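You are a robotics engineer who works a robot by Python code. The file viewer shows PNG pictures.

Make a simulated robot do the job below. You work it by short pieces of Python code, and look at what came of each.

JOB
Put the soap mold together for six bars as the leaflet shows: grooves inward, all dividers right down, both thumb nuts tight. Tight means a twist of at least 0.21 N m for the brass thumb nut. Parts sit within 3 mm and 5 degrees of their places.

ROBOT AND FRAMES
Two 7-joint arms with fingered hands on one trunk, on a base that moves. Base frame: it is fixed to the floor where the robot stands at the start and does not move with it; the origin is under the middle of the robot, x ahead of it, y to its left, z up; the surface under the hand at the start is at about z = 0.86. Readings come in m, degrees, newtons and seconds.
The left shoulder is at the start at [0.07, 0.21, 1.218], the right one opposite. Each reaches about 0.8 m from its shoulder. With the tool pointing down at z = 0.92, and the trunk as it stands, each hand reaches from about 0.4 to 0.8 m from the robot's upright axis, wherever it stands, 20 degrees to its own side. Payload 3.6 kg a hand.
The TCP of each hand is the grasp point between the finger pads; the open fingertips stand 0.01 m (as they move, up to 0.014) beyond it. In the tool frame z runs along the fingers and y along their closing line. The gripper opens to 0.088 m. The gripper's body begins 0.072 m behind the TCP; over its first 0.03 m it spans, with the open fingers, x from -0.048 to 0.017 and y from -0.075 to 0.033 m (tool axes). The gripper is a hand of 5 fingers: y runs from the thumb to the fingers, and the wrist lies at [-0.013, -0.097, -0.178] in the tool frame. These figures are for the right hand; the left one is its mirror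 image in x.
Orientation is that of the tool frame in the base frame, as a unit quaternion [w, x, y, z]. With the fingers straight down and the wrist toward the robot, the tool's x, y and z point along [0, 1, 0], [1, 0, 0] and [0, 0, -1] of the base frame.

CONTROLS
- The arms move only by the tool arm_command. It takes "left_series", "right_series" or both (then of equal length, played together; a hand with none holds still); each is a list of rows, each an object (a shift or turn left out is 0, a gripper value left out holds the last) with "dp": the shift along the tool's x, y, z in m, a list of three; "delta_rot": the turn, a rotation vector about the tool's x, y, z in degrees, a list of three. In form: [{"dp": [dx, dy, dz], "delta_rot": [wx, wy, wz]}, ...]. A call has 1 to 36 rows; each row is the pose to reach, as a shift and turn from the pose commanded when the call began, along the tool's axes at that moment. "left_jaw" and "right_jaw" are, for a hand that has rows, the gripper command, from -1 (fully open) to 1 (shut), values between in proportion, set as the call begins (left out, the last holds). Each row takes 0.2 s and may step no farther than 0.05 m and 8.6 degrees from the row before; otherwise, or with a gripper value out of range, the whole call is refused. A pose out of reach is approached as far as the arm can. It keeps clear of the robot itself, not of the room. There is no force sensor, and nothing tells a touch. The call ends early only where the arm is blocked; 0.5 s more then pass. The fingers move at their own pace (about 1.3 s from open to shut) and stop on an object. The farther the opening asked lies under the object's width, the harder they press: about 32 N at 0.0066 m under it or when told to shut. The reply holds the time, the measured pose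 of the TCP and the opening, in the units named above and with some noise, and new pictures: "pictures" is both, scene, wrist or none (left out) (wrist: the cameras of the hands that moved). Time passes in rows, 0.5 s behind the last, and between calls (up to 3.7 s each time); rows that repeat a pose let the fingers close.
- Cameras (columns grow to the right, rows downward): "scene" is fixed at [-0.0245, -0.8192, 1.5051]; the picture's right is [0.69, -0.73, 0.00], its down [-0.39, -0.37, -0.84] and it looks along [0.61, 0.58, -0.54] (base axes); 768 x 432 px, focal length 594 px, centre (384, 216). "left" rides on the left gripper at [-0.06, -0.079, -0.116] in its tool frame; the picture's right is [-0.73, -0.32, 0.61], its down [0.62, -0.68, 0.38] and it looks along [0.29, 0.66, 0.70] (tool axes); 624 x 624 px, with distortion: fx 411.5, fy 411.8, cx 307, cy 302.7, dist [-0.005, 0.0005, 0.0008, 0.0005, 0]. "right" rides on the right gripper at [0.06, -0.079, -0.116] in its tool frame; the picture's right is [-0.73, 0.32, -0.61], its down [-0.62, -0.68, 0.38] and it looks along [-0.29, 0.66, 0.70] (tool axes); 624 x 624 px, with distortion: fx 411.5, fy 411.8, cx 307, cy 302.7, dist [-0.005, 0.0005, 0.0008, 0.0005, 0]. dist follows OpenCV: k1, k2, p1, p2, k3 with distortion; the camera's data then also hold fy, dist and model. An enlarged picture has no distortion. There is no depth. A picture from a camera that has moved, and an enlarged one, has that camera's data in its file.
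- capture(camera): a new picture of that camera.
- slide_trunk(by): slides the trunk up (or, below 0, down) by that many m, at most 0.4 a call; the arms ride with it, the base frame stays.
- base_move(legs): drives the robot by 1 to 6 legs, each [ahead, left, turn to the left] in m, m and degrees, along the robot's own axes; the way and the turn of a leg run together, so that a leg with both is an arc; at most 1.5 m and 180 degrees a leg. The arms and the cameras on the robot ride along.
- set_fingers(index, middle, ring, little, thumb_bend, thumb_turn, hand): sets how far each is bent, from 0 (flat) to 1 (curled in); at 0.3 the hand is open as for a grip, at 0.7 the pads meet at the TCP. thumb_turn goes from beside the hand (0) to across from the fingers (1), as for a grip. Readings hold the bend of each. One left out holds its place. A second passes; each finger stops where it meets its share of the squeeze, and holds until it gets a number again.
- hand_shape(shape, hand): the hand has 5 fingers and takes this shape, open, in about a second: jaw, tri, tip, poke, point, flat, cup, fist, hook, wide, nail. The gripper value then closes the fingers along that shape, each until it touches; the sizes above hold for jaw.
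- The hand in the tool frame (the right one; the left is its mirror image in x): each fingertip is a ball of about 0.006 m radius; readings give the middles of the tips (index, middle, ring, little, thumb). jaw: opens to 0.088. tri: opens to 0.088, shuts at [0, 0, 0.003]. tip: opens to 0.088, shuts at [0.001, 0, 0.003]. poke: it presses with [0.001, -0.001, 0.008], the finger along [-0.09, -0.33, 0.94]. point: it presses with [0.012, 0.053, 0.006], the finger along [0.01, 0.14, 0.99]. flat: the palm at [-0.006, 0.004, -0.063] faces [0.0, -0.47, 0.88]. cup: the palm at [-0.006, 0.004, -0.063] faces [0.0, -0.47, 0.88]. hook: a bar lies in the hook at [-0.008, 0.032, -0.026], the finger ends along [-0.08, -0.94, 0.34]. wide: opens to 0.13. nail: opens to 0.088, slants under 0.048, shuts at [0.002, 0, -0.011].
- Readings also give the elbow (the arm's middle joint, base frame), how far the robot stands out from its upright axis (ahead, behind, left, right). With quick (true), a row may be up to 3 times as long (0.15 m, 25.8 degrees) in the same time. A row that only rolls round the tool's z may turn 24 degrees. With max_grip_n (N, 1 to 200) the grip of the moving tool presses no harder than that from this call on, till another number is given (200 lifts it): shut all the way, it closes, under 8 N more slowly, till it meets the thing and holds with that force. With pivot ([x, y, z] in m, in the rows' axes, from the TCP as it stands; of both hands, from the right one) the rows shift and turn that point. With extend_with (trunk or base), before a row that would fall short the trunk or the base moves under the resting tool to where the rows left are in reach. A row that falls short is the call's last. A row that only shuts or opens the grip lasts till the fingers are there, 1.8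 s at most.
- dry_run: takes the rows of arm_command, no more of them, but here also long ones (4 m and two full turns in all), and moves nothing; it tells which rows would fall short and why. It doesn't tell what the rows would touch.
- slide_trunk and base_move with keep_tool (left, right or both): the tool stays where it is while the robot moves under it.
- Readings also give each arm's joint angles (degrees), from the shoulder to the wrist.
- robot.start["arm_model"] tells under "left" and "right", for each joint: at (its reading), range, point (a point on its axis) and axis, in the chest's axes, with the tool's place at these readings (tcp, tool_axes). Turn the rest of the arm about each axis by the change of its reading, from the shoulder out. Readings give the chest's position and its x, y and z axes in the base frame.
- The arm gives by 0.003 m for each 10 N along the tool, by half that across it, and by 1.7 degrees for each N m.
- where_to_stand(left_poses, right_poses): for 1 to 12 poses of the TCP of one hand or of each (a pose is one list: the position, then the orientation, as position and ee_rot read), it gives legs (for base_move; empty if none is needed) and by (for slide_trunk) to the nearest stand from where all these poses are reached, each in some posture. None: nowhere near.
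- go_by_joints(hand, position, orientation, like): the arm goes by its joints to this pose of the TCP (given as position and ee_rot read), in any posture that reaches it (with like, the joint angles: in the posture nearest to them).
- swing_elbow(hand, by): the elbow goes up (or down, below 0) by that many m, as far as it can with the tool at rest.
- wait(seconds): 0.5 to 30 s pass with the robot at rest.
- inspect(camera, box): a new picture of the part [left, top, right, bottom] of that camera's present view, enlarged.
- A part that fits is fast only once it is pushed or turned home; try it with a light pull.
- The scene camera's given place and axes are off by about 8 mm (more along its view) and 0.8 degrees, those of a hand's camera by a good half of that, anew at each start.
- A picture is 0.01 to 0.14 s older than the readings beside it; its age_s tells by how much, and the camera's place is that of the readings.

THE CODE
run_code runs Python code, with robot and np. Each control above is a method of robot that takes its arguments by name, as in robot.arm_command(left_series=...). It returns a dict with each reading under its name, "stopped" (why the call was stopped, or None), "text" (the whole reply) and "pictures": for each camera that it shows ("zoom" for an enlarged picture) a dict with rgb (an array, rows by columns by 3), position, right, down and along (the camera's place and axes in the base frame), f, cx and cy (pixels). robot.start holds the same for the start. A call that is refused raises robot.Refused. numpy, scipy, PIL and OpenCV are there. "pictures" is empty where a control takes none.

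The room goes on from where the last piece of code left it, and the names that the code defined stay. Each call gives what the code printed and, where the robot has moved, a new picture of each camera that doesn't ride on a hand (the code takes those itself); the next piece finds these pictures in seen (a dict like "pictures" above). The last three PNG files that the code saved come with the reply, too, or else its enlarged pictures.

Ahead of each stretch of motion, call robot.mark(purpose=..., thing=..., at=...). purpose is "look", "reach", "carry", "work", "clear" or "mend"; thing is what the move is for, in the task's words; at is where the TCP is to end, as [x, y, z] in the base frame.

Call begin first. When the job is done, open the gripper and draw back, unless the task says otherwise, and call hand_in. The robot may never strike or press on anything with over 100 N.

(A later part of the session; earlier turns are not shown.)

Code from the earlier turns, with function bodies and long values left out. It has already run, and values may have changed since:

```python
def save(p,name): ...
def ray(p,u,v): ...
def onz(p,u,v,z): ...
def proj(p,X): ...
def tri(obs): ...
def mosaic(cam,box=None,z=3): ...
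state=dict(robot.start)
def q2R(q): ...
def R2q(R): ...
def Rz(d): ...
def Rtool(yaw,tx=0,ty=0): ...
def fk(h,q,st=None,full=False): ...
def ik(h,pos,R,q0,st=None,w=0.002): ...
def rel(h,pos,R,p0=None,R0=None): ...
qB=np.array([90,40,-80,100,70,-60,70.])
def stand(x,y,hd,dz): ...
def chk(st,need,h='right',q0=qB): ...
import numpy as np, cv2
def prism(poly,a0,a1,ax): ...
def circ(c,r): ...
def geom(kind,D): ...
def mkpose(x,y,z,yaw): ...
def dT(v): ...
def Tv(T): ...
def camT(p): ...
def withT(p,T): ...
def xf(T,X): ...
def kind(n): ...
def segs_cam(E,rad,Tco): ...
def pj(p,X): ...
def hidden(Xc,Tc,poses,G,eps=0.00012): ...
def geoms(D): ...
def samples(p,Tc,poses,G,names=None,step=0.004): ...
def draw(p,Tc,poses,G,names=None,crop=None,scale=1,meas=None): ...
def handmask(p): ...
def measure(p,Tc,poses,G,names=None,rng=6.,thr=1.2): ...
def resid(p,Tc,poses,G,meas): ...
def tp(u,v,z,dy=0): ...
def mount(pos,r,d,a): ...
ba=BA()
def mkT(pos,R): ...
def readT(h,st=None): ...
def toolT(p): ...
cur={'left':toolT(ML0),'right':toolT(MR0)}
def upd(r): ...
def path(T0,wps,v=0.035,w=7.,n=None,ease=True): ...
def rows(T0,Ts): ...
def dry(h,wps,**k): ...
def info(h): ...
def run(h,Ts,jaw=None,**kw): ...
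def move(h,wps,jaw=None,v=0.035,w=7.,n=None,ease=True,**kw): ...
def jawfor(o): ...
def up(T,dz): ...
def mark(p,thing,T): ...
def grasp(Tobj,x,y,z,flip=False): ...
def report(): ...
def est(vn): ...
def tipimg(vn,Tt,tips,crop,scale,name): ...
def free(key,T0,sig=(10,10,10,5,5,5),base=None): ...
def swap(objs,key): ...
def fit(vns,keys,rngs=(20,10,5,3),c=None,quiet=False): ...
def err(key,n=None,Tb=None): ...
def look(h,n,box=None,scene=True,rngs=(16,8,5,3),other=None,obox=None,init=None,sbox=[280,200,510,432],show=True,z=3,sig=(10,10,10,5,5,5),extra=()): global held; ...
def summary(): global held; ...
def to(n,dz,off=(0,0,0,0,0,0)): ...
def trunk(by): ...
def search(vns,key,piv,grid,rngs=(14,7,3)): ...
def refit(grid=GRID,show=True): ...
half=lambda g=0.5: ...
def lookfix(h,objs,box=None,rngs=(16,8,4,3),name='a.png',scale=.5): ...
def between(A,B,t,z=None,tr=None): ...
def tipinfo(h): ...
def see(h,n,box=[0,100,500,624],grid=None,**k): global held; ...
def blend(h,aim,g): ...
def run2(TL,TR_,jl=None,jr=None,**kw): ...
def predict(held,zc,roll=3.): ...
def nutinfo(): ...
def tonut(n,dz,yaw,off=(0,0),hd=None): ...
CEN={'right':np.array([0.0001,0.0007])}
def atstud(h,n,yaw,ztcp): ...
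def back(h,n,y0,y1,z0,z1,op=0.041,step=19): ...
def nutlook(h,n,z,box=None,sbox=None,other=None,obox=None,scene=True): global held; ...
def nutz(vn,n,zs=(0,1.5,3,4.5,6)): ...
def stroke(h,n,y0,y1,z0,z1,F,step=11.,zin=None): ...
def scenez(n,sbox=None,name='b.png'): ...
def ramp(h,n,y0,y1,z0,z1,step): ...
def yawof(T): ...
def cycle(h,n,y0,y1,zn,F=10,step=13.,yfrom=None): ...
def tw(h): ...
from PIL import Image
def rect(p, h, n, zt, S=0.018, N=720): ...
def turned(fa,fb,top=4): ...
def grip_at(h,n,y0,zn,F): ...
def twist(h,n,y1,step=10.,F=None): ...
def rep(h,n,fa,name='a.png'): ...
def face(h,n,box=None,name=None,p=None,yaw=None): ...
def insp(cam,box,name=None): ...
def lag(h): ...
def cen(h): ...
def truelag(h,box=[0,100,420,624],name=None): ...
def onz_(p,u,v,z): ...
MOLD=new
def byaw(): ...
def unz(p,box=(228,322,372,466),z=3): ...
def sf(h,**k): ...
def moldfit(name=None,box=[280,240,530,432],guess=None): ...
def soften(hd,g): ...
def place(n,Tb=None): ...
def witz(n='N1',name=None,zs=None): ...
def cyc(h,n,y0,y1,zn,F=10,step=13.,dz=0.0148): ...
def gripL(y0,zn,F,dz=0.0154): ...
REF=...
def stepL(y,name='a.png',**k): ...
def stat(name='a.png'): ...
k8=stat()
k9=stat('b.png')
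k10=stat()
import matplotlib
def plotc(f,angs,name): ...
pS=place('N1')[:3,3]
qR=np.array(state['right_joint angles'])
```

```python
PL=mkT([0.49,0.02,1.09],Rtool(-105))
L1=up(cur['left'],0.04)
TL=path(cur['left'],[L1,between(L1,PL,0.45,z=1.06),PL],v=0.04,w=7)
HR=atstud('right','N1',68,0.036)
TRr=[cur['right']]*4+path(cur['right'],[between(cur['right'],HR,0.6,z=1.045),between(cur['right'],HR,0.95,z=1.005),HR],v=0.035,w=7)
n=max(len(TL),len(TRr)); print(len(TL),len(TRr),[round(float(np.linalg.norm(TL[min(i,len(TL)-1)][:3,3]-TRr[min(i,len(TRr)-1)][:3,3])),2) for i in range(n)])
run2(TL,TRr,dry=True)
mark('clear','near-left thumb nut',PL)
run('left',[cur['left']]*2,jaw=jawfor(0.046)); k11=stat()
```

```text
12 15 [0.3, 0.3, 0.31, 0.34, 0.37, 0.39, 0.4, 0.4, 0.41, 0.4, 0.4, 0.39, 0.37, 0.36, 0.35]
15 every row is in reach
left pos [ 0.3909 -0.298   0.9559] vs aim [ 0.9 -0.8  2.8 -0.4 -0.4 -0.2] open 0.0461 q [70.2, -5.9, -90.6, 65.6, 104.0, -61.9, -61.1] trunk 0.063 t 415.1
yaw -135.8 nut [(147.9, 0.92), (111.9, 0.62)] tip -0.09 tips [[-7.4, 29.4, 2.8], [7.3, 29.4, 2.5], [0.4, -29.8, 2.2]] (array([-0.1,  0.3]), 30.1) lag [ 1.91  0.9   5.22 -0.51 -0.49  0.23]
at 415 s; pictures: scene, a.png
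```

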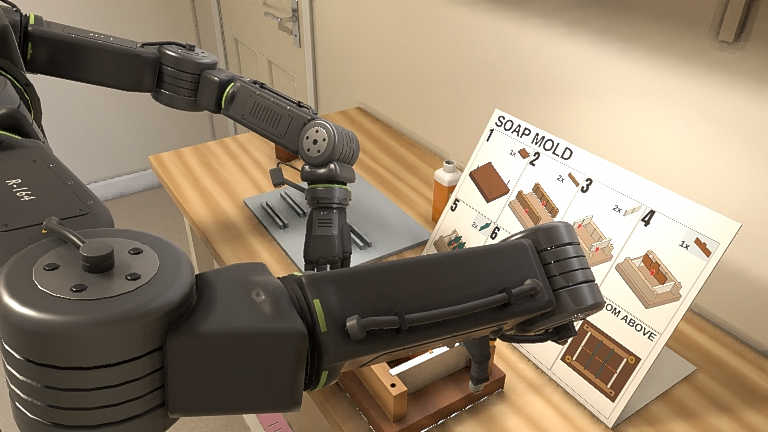

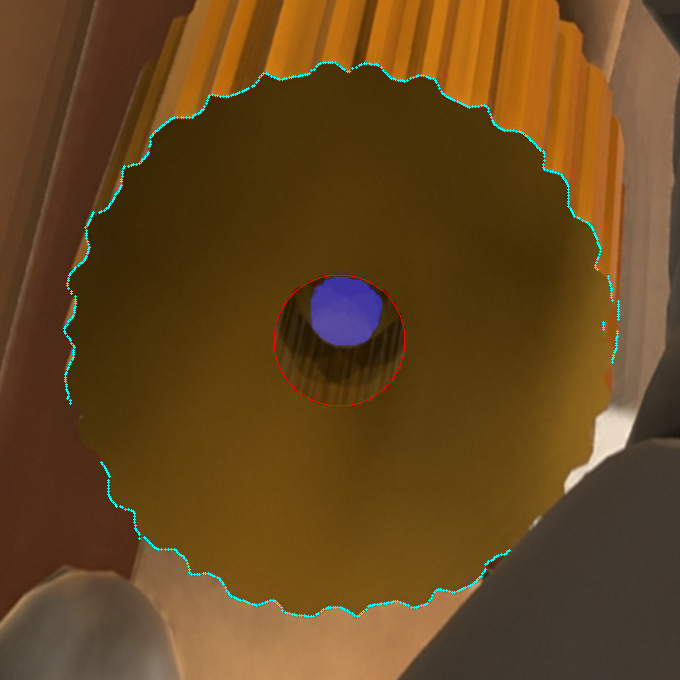

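```python
mark('reach','near-left thumb nut',HR)
run2(TL,TRr)
vn=lookfix('right',MOLD,[0,100,450,624],name='a.png')
sf('right',index=0.51,middle=0.51,thumb_bend=0.51,thumb_turn=0.955)
```

```text
left pos [0.4924 0.0197 1.0867] vs aim [ 2.4 -0.3  3.3  0.1 -0.4  0.2] open 0.0458 q [81.0, 57.5, -82.0, 112.2, 110.5, -64.2, -44.0] trunk 0.063 t 419.5
right pos [ 0.3915 -0.2997  0.9774] vs aim [-1.4  0.5  1.   0.5  0.3  0.1] open 0.0489 q [95.3, 67.2, -121.1, 117.8, 107.2, -36.0, -46.3] trunk 0.063 t 419.5
{'R141': (247, 0.47, 0.75)}
R141 est vs aim [ 0.77  0.48  0.33  0.53  0.04 -0.03] n [ 0.88  0.73 -0.36  0.13 -0.22 -0.06]
[[5.3, 27.2, 2.8], [-9.1, 26.6, 2.8], [-20.9, -5.9, -47.5], [-30.7, -6.9, -51.5], [5.5, -27.9, 1.8]] [0.51, 0.51, 0.95, 0.96, 0.5, 0.97] fingers 0.0396 t 420.4
at 420 s; pictures: scene, a.png
```

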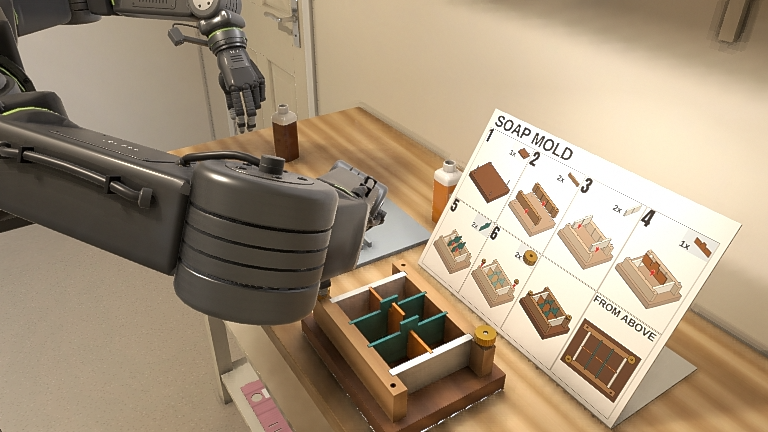

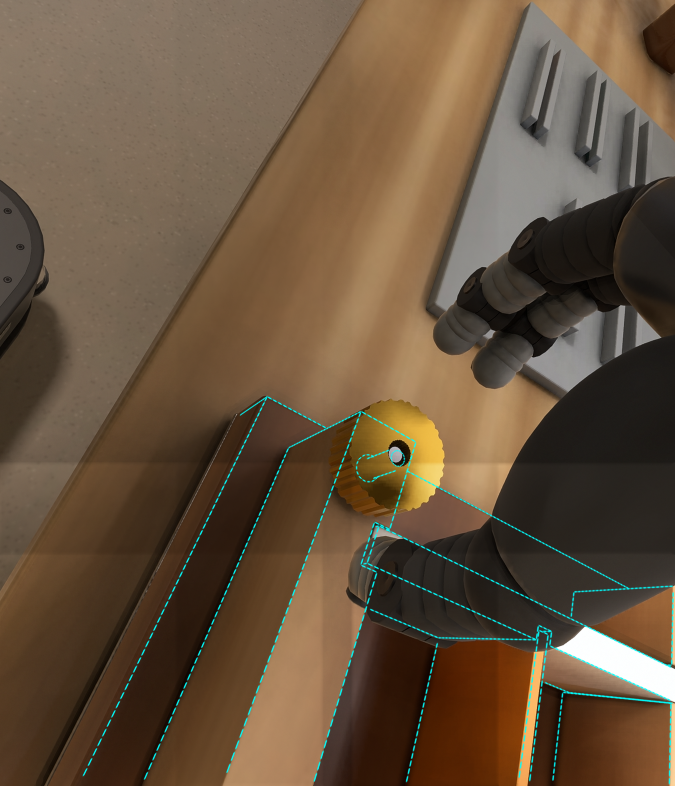

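```python
CEN['right']=[0.0005,0.0015]; z0=0.0152
cur['right']=HR@dT(0.6*Tv(np.linalg.inv(HR)@est(vn)))
Tg=atstud('right','N1',68,z0); mark('reach','near-left thumb nut',Tg)
move('right',[Tg],v=0.007,max_grip_n=200) if False else run('right',path(cur['right'],[Tg],0.007,7,None,True),max_grip_n=200)
RT=[0,100,450,624]
def statR(name='a.png'):
    f=face('right','N1',name=name); t=np.round(np.array(state['right_fingertips'])[[0,1,4]]*1e3,1).tolist()
    print('yaw',round(f['yaw'],1),'nut',turned(REF,f,3),'tip',f['tip'] and round(f['tip'],2),'tips',t,cen('right'),'lag',truelag('right',RT)); return f
m0=statR()
```

```text
right pos [ 0.3909 -0.2993  0.957 ] vs aim [-0.2  0.7  0.6 -0.1 -0.1 -0.1] open 0.0396 q [91.8, 66.3, -121.1, 115.9, 107.3, -33.2, -48.8] trunk 0.063 t 421.7
yaw 67.9 nut [(148.0, 0.86), (112.1, 0.59), (184.0, 0.58)] tip -0.31 tips [[5.3, 27.2, 2.8], [-9.1, 26.6, 2.8], [5.5, -27.9, 1.8]] (array([-0.8, -0.4]), 28.2) lag [ 1.35 -0.64 -0.36  0.16 -0.34  0.09]
at 422 s; pictures: scene, a.png
```

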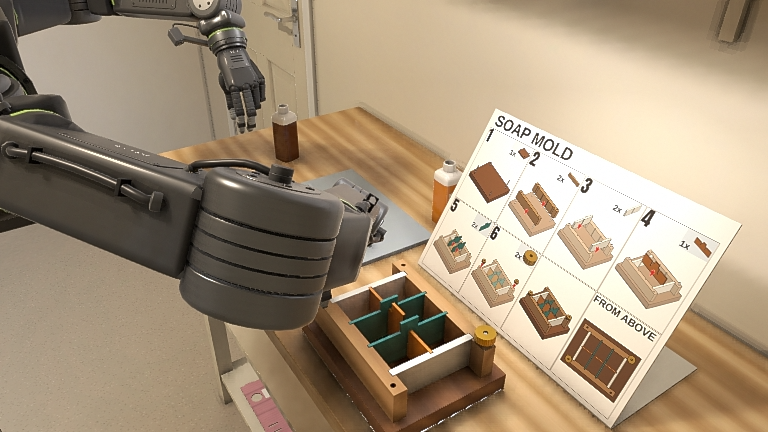

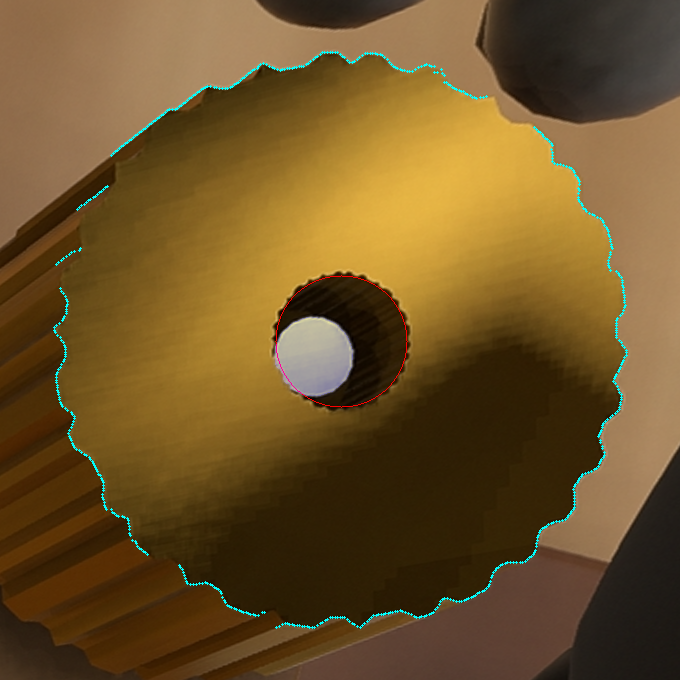

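```python
mark('work','near-left thumb nut',atstud('right','N1',25,z0))
sf('right',index=0.68,middle=0.70,thumb_bend=0.71,thumb_turn=0.95); m1=statR('b.png')
Ts=[]
for s in (0.25,0.6,0.88,1):
    CEN['right']=[0.0005+0.0012*s,0.0015+0.0005*s]; Ts.append(atstud('right','N1',68-16*s,z0))
run('right',Ts); m2=statR()
```

```text
[[5.7, 18.2, 6.3], [-10.3, 15.4, 7.1], [-20.9, -5.9, -47.5], [-30.7, -6.9, -51.5], [4.6, -14.2, 4.2]] [0.56, 0.58, 0.95, 0.96, 0.69, 0.99] fingers 0.0168 t 422.9
yaw 68.0 nut [(147.8, 0.73), (64.5, 0.6), (3.7, 0.56)] tip -0.37 tips [[5.7, 18.2, 6.3], [-10.3, 15.4, 7.1], [4.6, -14.2, 4.2]] (array([0.3, 2.2]), 16.9) lag [ 2.09 -0.52 -1.05 -0.05 -0.22  0.01]
right pos [ 0.3871 -0.3004  0.9574] vs aim [ 3.1 -1.8  0.2 -0.3  0.3 -0.4] open 0.0168 q [92.1, 69.3, -122.8, 121.5, 85.6, -27.2, -17.5] trunk 0.065 t 424.1
yaw 52.3 nut [(148.5, 0.85), (328.5, 0.67), (65.0, 0.62)] tip -0.32 tips [[7.0, 17.7, 5.9], [-10.2, 19.6, 8.3], [0.4, -13.3, 3.8]] (array([-3.3,  3.7]), 17.4) lag [ 5.24 -1.65 -1.47 -0.61  0.16 -0.4 ]
at 424 s; pictures: scene, b.png, a.png
```

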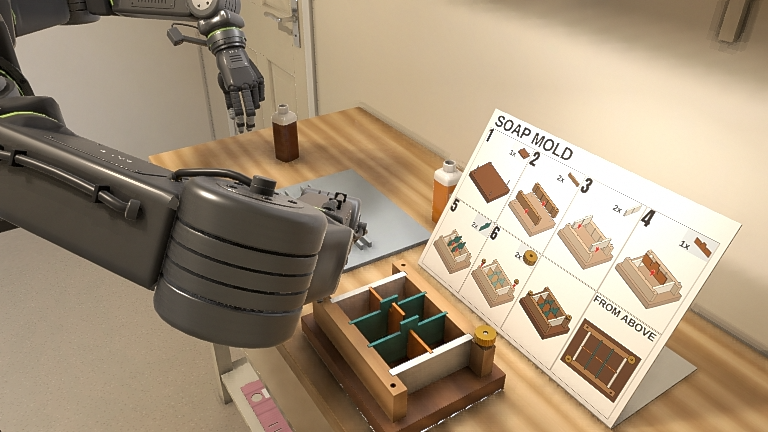

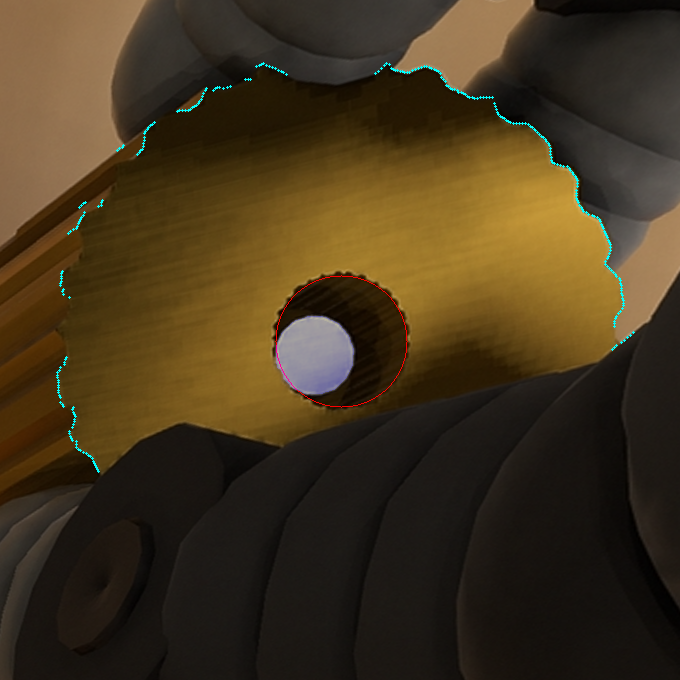

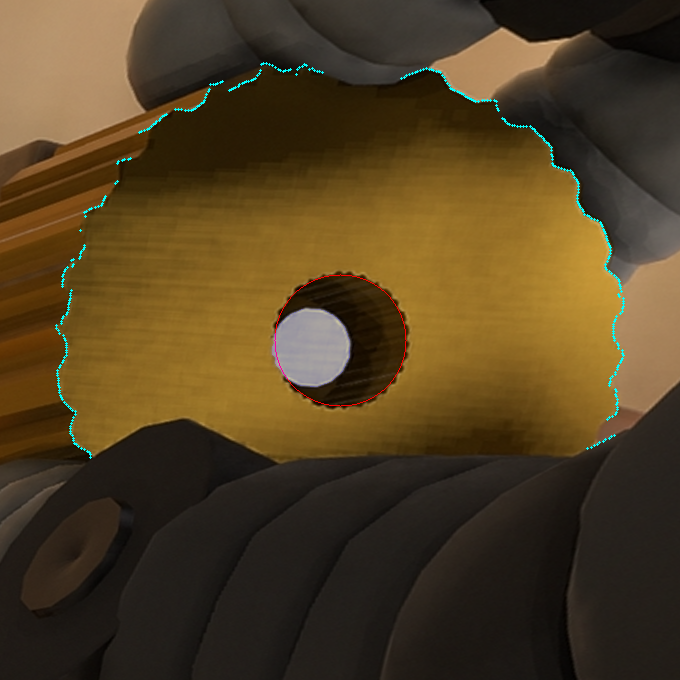

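```python
sf('right',thumb_turn=0.92); m3=statR(); insp('right',[180,260,400,480],'b.png'); insp('left',[200,150,500,450],'c.png');
```

```text
[[6.9, 10.8, 4.4], [-9.3, 10.8, 6.5], [-20.9, -5.9, -47.5], [-30.7, -6.9, -51.5], [12.7, 6.4, -3.2]] [0.64, 0.63, 0.95, 0.96, 0.77, 0.95] fingers 0.0 t 425.4
yaw 52.2 nut [(152.5, 0.84), (-27.6, 0.6), (56.3, 0.6)] tip -0.59 tips [[6.9, 10.8, 4.4], [-9.3, 10.8, 6.5], [12.7, 6.4, -3.2]] (array([-1.2, -5.9]), 18.6) lag [ 4.35  7.83 -6.6  -0.89  0.29 -0.04]
at 426 s; pictures: scene, a.png, b.png, c.png
```

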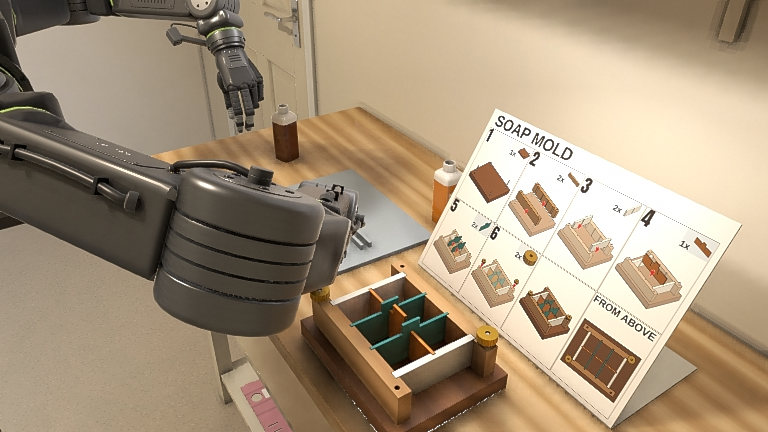

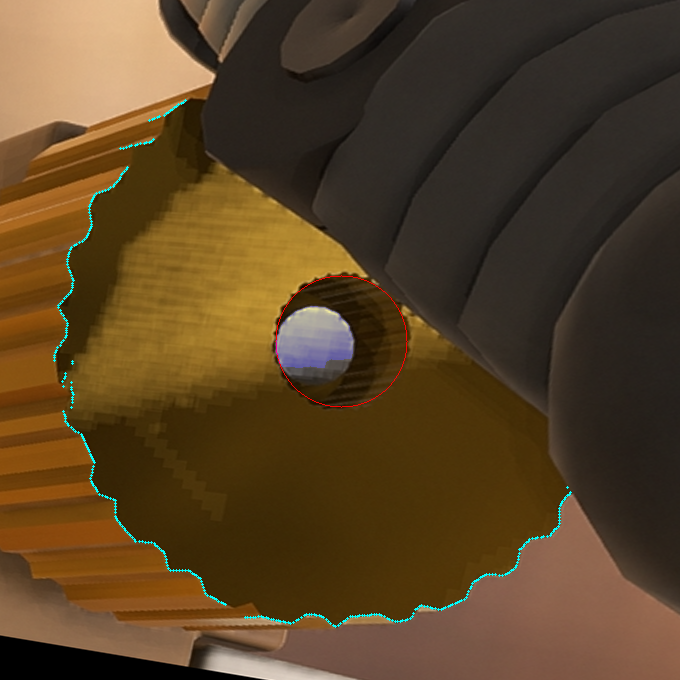

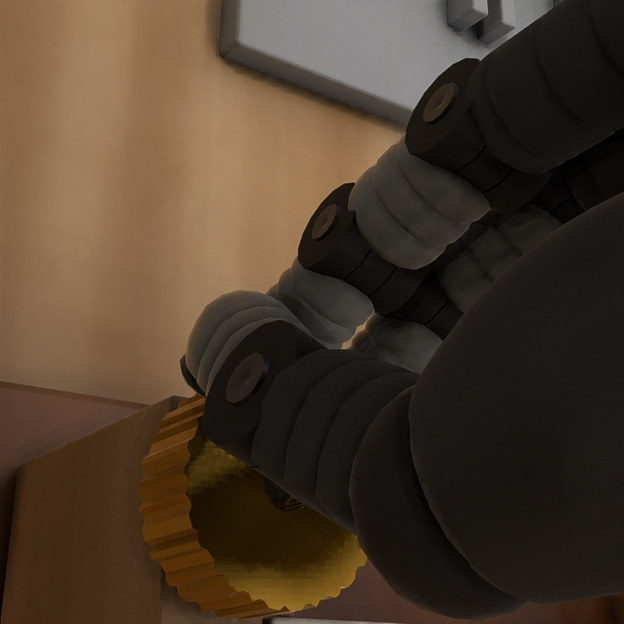

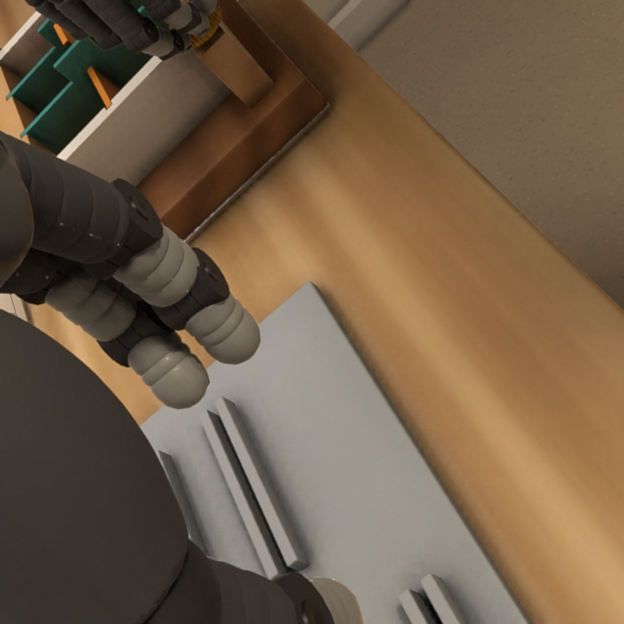

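```python
Bprev=ba.pose('B@m').copy()
moldfit('b.png',guess=Bprev@dT([0,-4,0,0,0,1])); print('moved',Tv(np.linalg.inv(Bprev)@ba.pose('B@m')).round(2),byaw())
m3=statR(); print(lag('right'),xf(np.linalg.inv(readT('right')),place('N1')[:3,3]+[0,0,.0163])*1e3)
insp('scene',[280,260,370,330],'c.png');
```

```text
{'S146': (1021, 0.5, 0.72)}
mold vs start [ 6.86 -8.34 -0.   -0.01  0.01  4.19]
moved [-0.59 -3.66 -0.   -0.01  0.01  1.49] -12.728940319674221
yaw 52.2 nut [(147.8, 0.96), (207.7, 0.73), (4.0, 0.72)] tip -4.41 tips [[6.9, 10.8, 4.4], [-9.3, 10.8, 6.5], [12.7, 6.4, -3.2]] (array([-1.2, -5.9]), 18.6) lag [ 6.11  6.79 -6.72 -0.98  0.4   0.02]
[ 5.11  7.18 -5.35 -0.68  0.42 -0.18] [  0.2034 -10.6731   1.5437]
at 426 s; pictures: b.png, a.png, c.png
```

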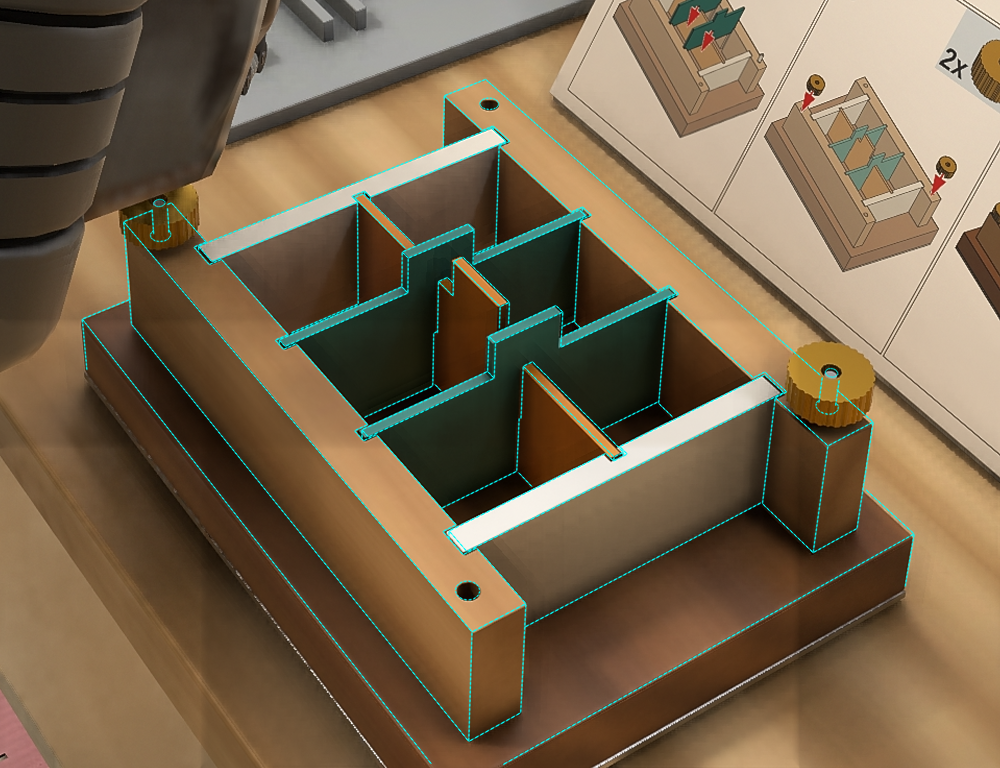

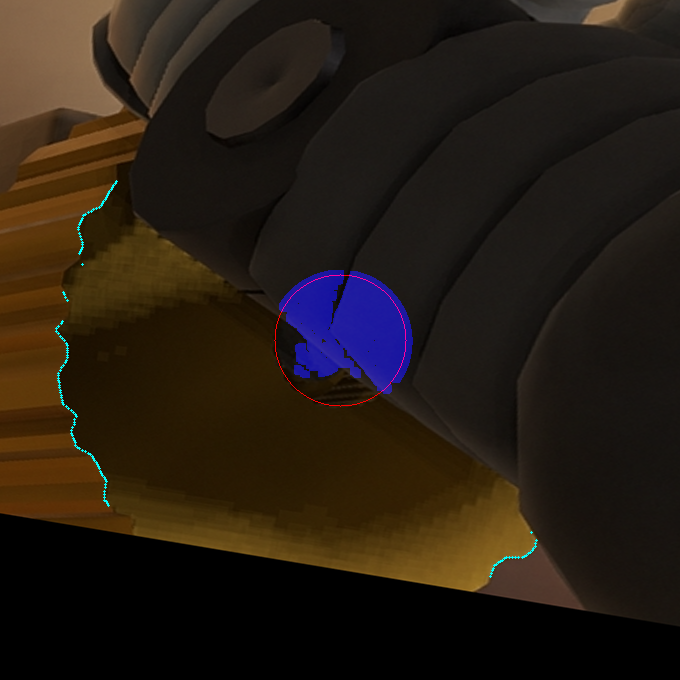

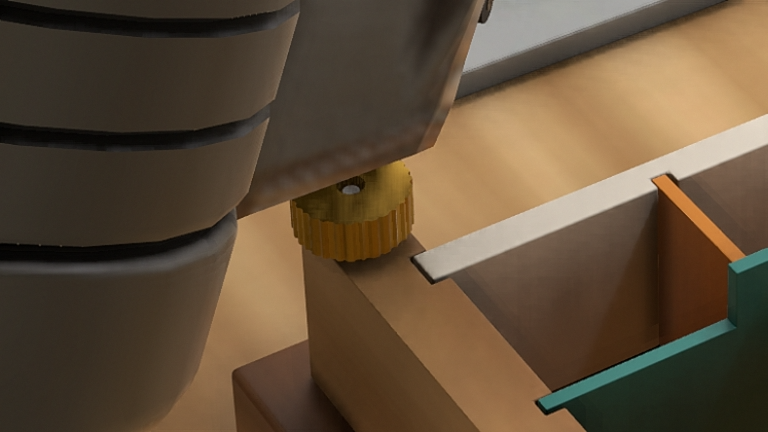

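```python
CEN['right']=[0.0012,0.0018]; z0=0.0137
Tg=atstud('right','N1',56,z0); mark('mend','near-left thumb nut',Tg)
c0=cur['right'].copy()
run('right',[c0@dT([3,7,-6,0,0,0]),c0@dT([3,10,-13,0,0,0]),c0@dT([3,9,-19,0,0,0])])
sf('right',index=0.50,middle=0.50,thumb_bend=0.50,thumb_turn=0.945)
Bprev=ba.pose('B@m').copy(); moldfit('b.png'); print('moved',Tv(np.linalg.inv(Bprev)@ba.pose('B@m')).round(2),byaw())
print(truelag('right',RT,'a.png'))
```

```text
right pos [ 0.3945 -0.292   0.9759] vs aim [-0.6  0.4  0.7 -0.2  0.2 -0.1] open 0.0 q [94.0, 68.9, -121.1, 123.3, 84.4, -29.8, -13.5] trunk 0.064 t 427.2
[[5.7, 27.6, 2.6], [-9.8, 27.7, 4.3], [-20.9, -5.9, -47.5], [-30.7, -6.9, -51.5], [6.5, -28.5, 2.2]] [0.5, 0.5, 0.95, 0.96, 0.51, 0.96] fingers 0.0424 t 428.4
{'S148': (1029, 0.5, 0.74)}
mold vs start [ 6.82 -8.2  -0.   -0.01  0.01  4.11]
moved [-0.03  0.15 -0.    0.   -0.   -0.07] -12.803308060787929
[-0.63 -0.63 -2.02 -0.12  0.08 -0.33]
at 428 s; pictures: scene, b.png, a.png
```

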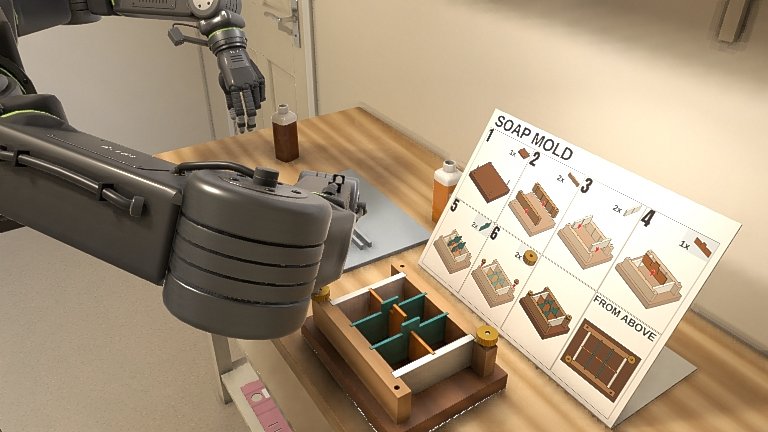

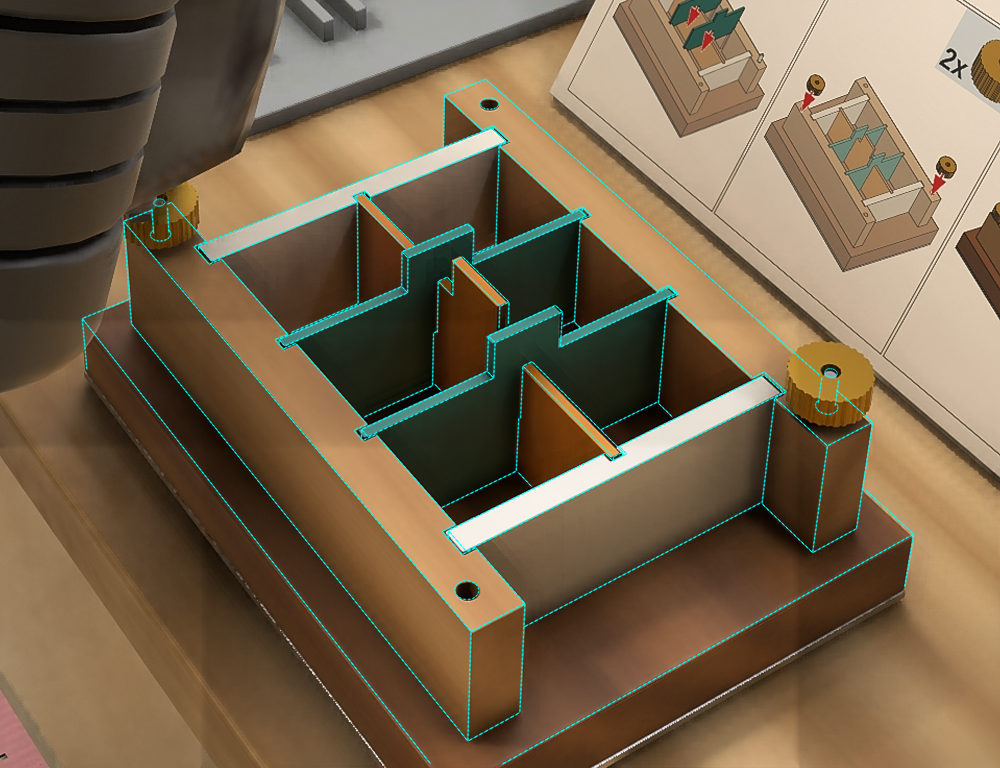

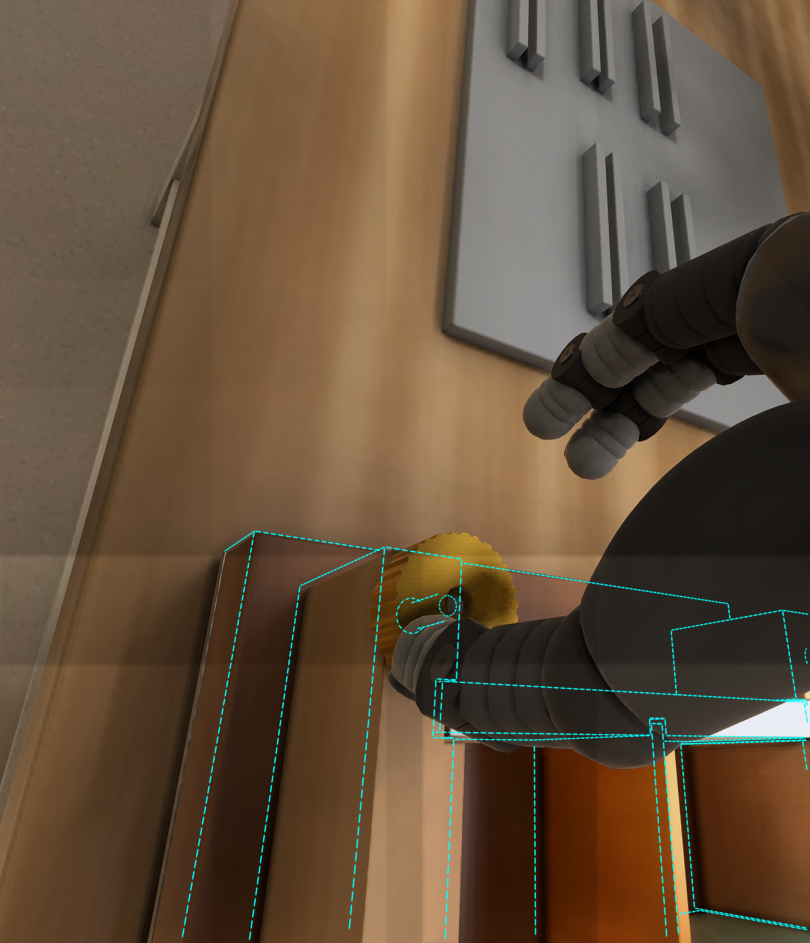

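```python
z0=0.0132; Tg=atstud('right','N1',56,z0)
run('right',path(cur['right'],[up(Tg,0.014),Tg],0.008,7,None,True))
m4=statR(); print('mold ccw since the first readings',byaw()+14.23)
```

```text
right pos [ 0.3857 -0.3061  0.9526] vs aim [-0.2 -1.3  3.  -0.3  0.2  0.1] open 0.0428 q [90.8, 69.8, -121.6, 120.3, 91.4, -28.3, -26.9] trunk 0.064 t 429.9
yaw 56.0 nut [(119.4, 0.84), (299.3, 0.6), (155.3, 0.58)] tip -0.2 tips [[5.7, 27.6, 2.6], [-9.8, 27.7, 4.3], [7.1, -29.9, 3.2]] (array([-2.2, -1.4]), 30.0) lag [ 1.71 -0.98  1.15 -0.21 -0.03  0.04]
mold ccw since the first readings 1.4266919392120716
at 430 s; pictures: scene, a.png
```

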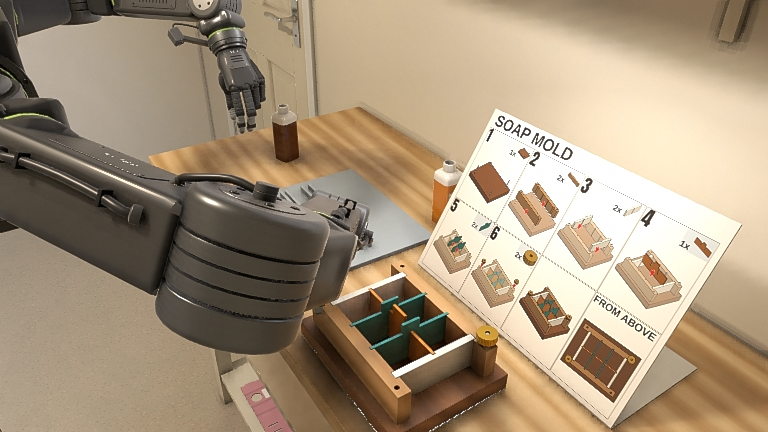

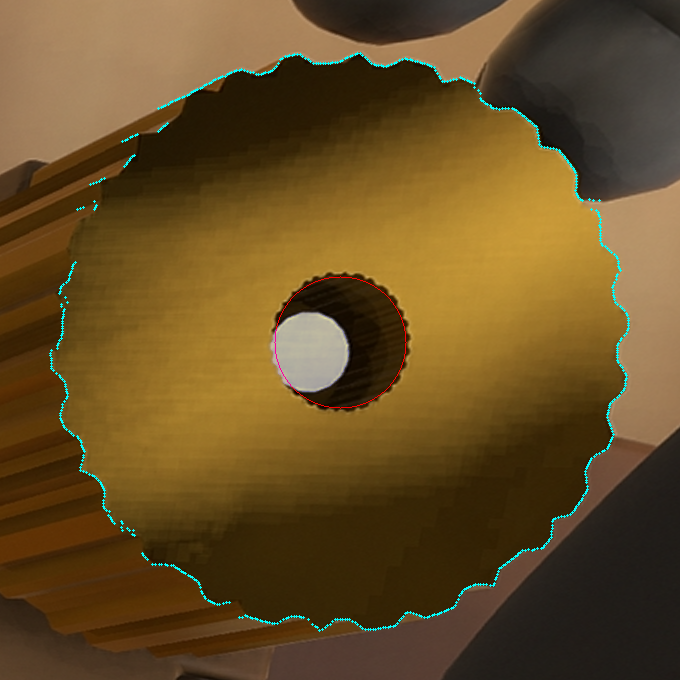

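```python
mark('work','near-left thumb nut',atstud('right','N1',10,z0))
sf('right',index=0.635,middle=0.66,thumb_bend=0.70); m5=statR('b.png')
twist('right','N1',36,step=6); m6=statR()
```

```text
[[6.3, 19.0, 5.1], [-9.5, 17.3, 6.1], [-20.9, -5.9, -47.5], [-30.7, -6.9, -51.5], [4.4, -13.0, 4.8]] [0.57, 0.58, 0.95, 0.96, 0.69, 0.99] fingers 0.0173 t 431.2
yaw 56.0 nut [(117.4, 0.9), (297.4, 0.71), (33.6, 0.68)] tip -0.25 tips [[6.3, 19.0, 5.1], [-9.5, 17.3, 6.1], [4.4, -13.0, 4.8]] (array([-0. ,  3.3]), 16.9) lag [ 1.74 -1.46 -0.12 -0.28 -0.06  0.15]
right pos [ 0.3833 -0.3044  0.9546] vs aim [ 1.6 -1.6  0.9  0.   0.  -0.3] open 0.0175 q [85.3, 72.6, -117.1, 127.5, 54.4, -30.5, 21.3] trunk 0.064 t 432.6
yaw 36.2 nut [(118.4, 0.87), (297.9, 0.63), (202.0, 0.62)] tip -0.14 tips [[7.0, 17.9, 3.6], [-9.8, 18.5, 6.1], [-1.6, -14.5, 3.6]] (array([-1.9,  2.9]), 17.4) lag [ 3.1  -1.89  0.03 -0.32 -0.16 -0.3 ]
at 433 s; pictures: scene, b.png, a.png
```

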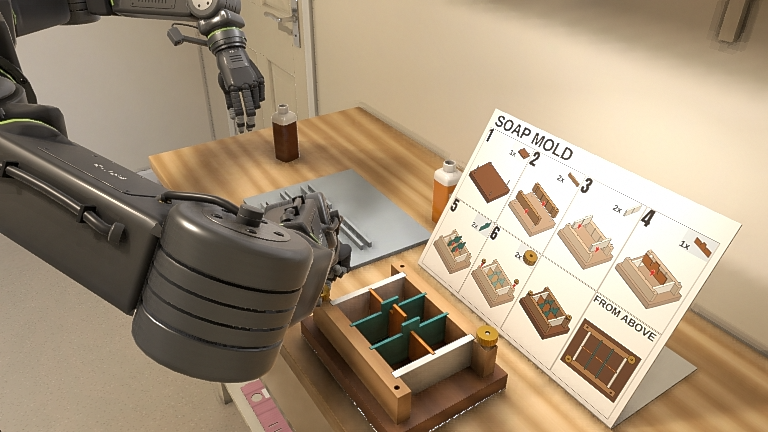

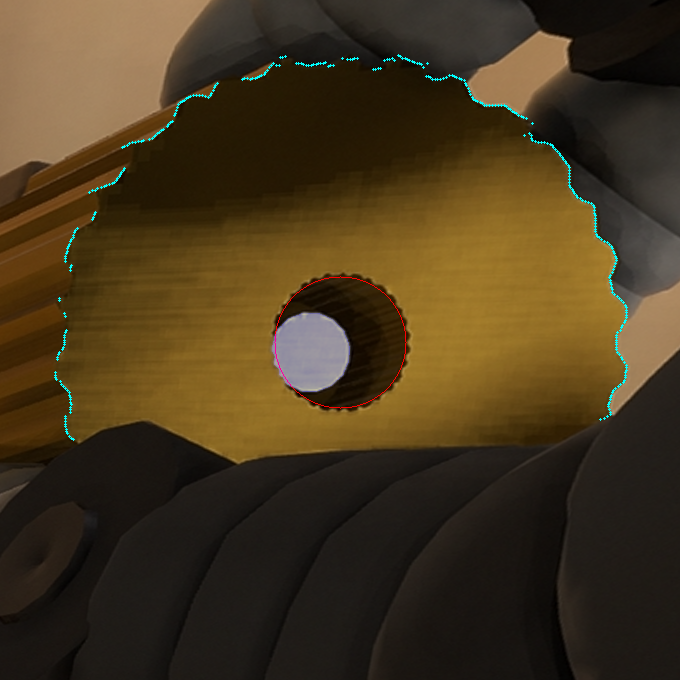

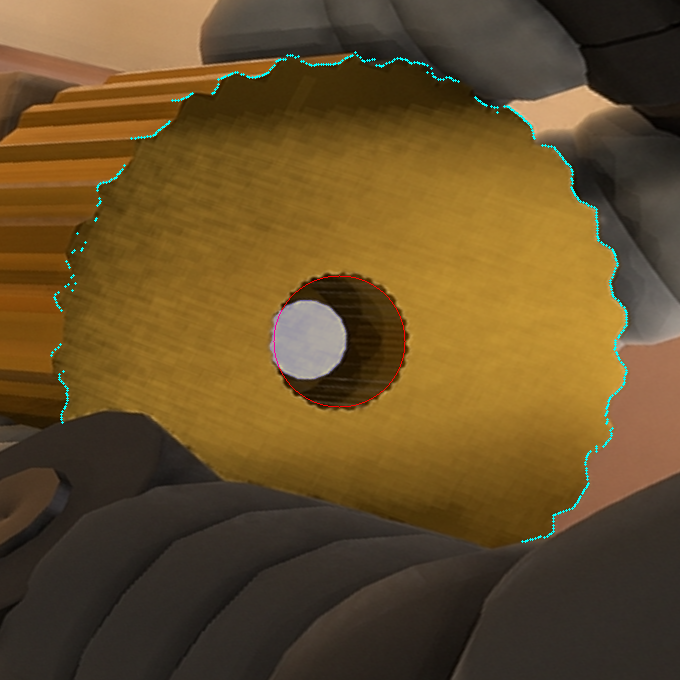

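```python
insp('right',[180,260,400,480],'c.png')
CEN['right']=[-0.0003,0.0007]; z0=0.0142
mark('mend','near-left thumb nut',atstud('right','N1',85,z0))
run('right',[cur['right']]*2,jaw=jawfor(0.041)); m7=statR('a.png')
run('right',[atstud('right','N1',40,z0)]+ramp('right','N1',40,90,z0,z0,15)); m8=statR('b.png')
```

```text
right pos [ 0.3874 -0.3046  0.9542] vs aim [-1.   1.6  1.3 -0.1 -0.2  0.2] open 0.0418 q [85.2, 72.5, -117.0, 127.4, 54.0, -30.6, 21.7] trunk 0.063 t 434.1
yaw 36.0 nut [(123.7, 0.92), (303.6, 0.65), (15.7, 0.61)] tip -0.21 tips [[6.6, 26.7, 2.9], [-7.2, 27.1, 3.1], [-0.4, -27.6, 3.3]] (array([-1.1,  0.1]), 27.7) lag [ 0.23 -0.52  0.72 -0.26 -0.32 -0.03]
right pos [ 0.3873 -0.3045  0.9565] vs aim [-1.3 -1.1  0.1 -0.5  0.2 -0.1] open 0.0415 q [85.8, 62.8, -112.8, 108.4, 119.4, -49.0, -76.5] trunk 0.063 t 435.7
yaw 90.0 nut [(123.9, 0.79), (303.7, 0.59), (63.9, 0.56)] tip -0.26 tips [[6.6, 26.7, 2.9], [-7.2, 27.1, 3.1], [-0.4, -27.6, 3.3]] (array([-1.1,  0.1]), 27.7) lag [ 1.93 -0.25  0.7  -0.56  0.03 -0.05]
at 436 s; pictures: scene, c.png, a.png, b.png
```

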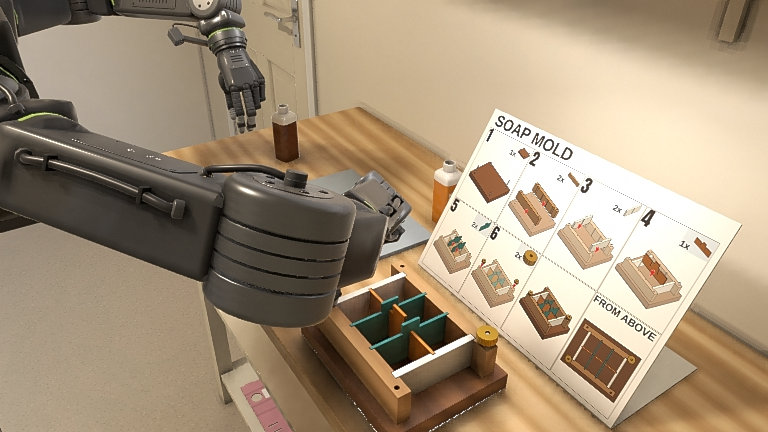

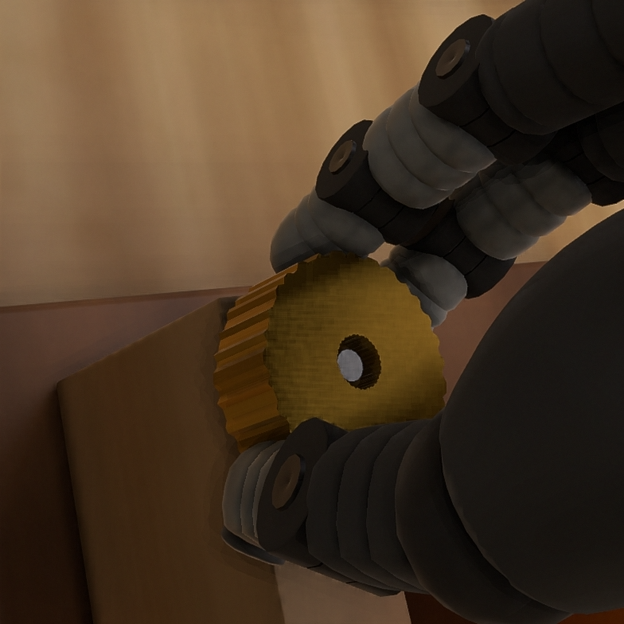

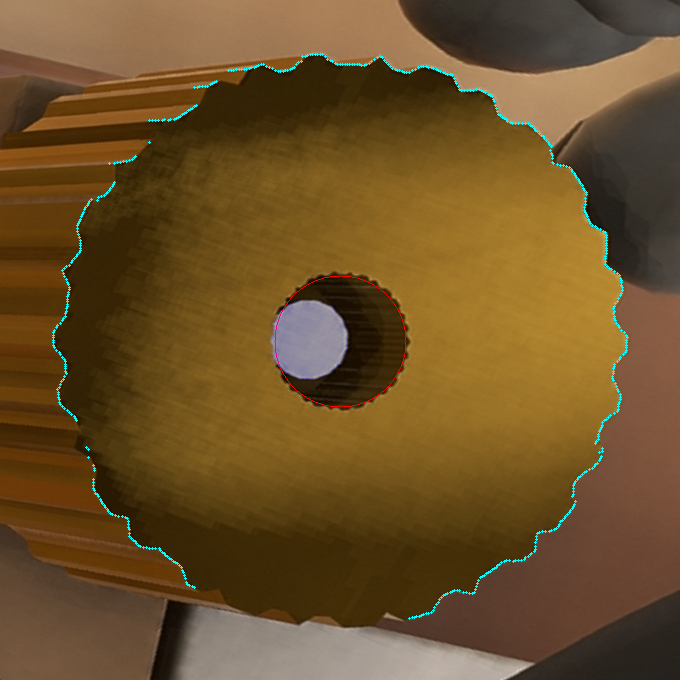

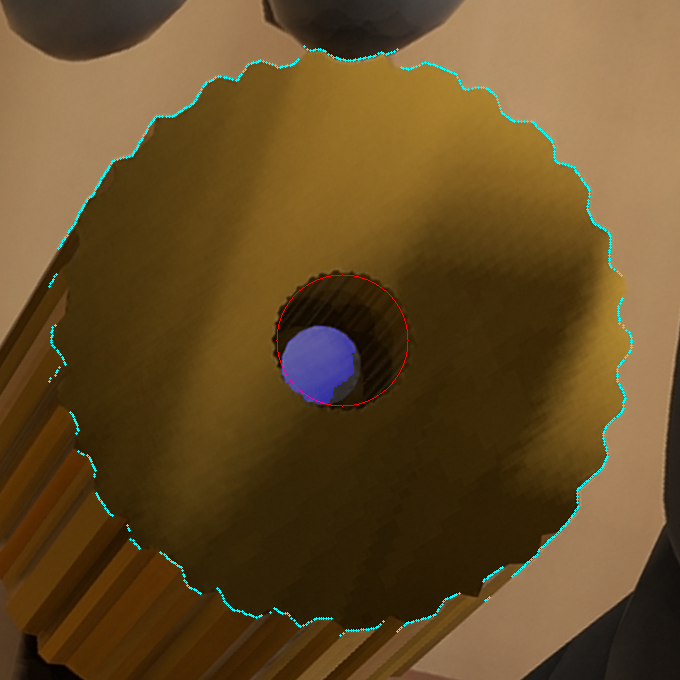

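```python
mark('work','near-left thumb nut',atstud('right','N1',30,z0))
CEN['right']=[0.0007,0.0007]
run('right',[atstud('right','N1',90,z0)]*3+ramp('right','N1',90,72,z0,z0,6),jaw=1,max_grip_n=14); m9=statR('a.png')
twist('right','N1',60,step=6); m10=statR('b.png')
```

```text
right pos [ 0.3869 -0.3043  0.9542] vs aim [-0.4 -0.6  2.4 -0.1  0.2 -0.2] open 0.0197 q [89.2, 66.9, -117.6, 114.7, 110.4, -37.1, -55.4] trunk 0.063 t 437.5
yaw 72.0 nut [(128.7, 0.85), (308.5, 0.7), (236.6, 0.58)] tip -0.29 tips [[7.8, 15.7, 2.6], [-6.9, 16.0, 2.5], [-1.9, -16.8, 2.1]] (array([0.1, 0.3]), 17.2) lag [ 1.42 -0.12  0.28 -0.29  0.25 -0.05]
right pos [ 0.3869 -0.3044  0.9541] vs aim [-0.7 -0.5  2.4 -0.6  0.3 -0.2] open 0.0204 q [90.7, 69.3, -120.5, 119.0, 98.3, -30.1, -36.1] trunk 0.063 t 438.5
yaw 60.2 nut [(141.1, 0.85), (320.7, 0.58), (237.1, 0.56)] tip -0.34 tips [[6.1, 16.4, 3.2], [-6.9, 16.0, 2.5], [-1.0, -17.3, 2.1]] (array([0.1, 0.1]), 17.4) lag [ 1.16 -0.21  0.46 -0.63  0.15 -0.24]
at 439 s; pictures: scene, a.png, b.png
```

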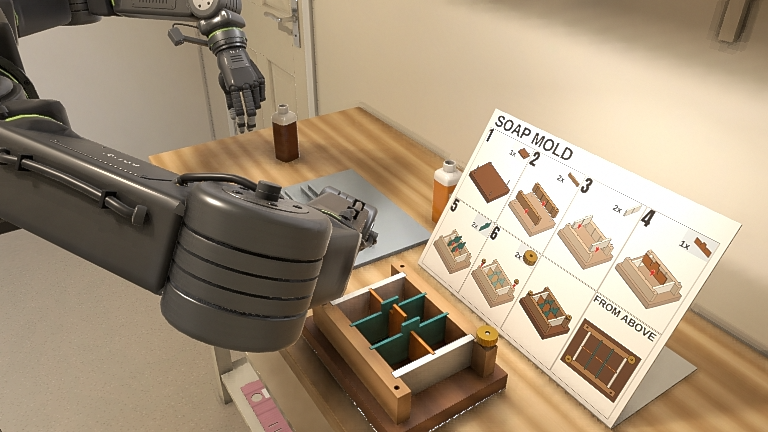

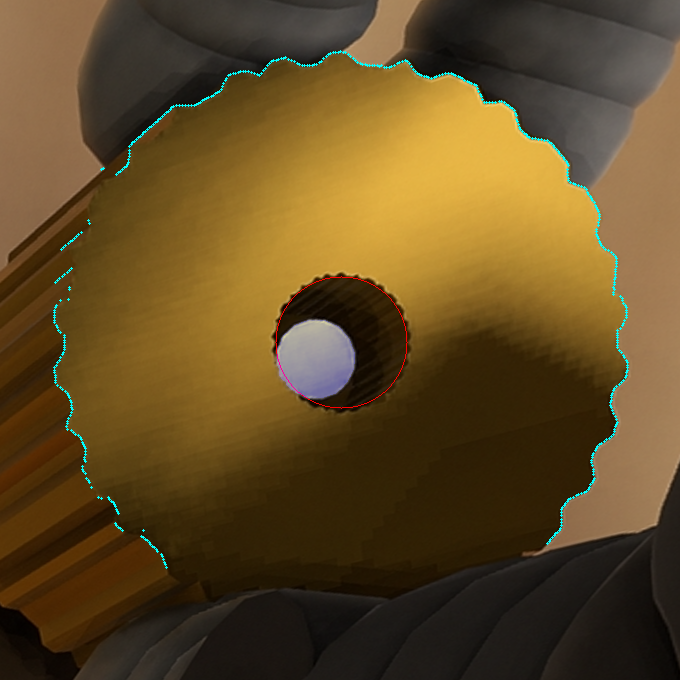

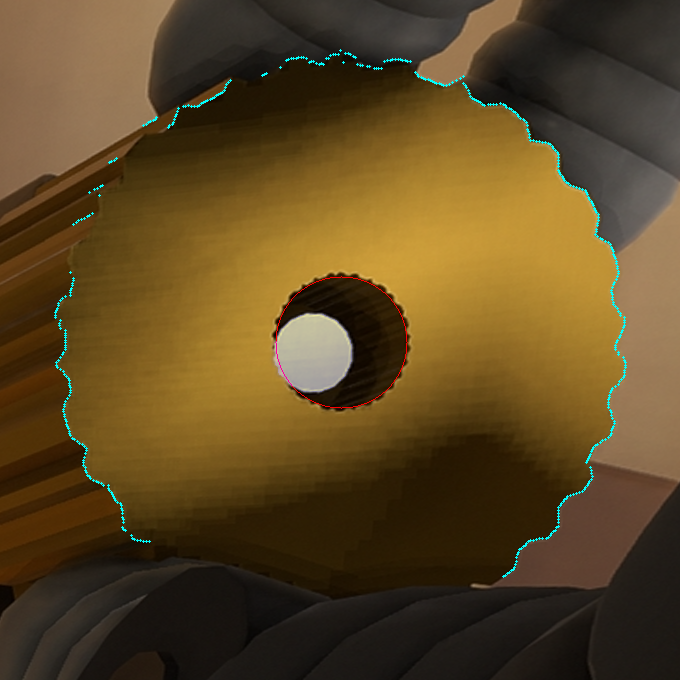

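```python
def angle(f,near):
    c=turned(REF,f,8); c=[((t[0]-near+180)%360-180+near,t[1]) for t in c]; c=[t for t in c if abs(t[0]-near)<25]
    return max(c,key=lambda t:t[1])[0] if c else None
a=141.1
for y in (46,32):
    twist('right','N1',y,step=6); f=statR(); a2=angle(f,a+7); print('->',a2,a2-a); ok=a2-a>9; a=a2
    if not ok: break
```

```text
right pos [ 0.3862 -0.3027  0.9551] vs aim [ 0.7  0.7  1.4  0.1  0.2 -0.5] open 0.0205 q [90.6, 70.9, -121.5, 124.0, 73.6, -27.6, -2.8] trunk 0.062 t 439.6
yaw 46.6 nut [(148.1, 0.84), (327.9, 0.59), (27.8, 0.57)] tip -0.37 tips [[6.0, 14.7, 3.4], [-6.5, 16.6, 3.2], [1.0, -17.1, 2.3]] (array([-2.7, -0.2]), 17.3) lag [ 1.79 -0.38  0.26 -0.2   0.08 -0.59]
-> 148.1 7.0
at 440 s; pictures: scene, a.png
```

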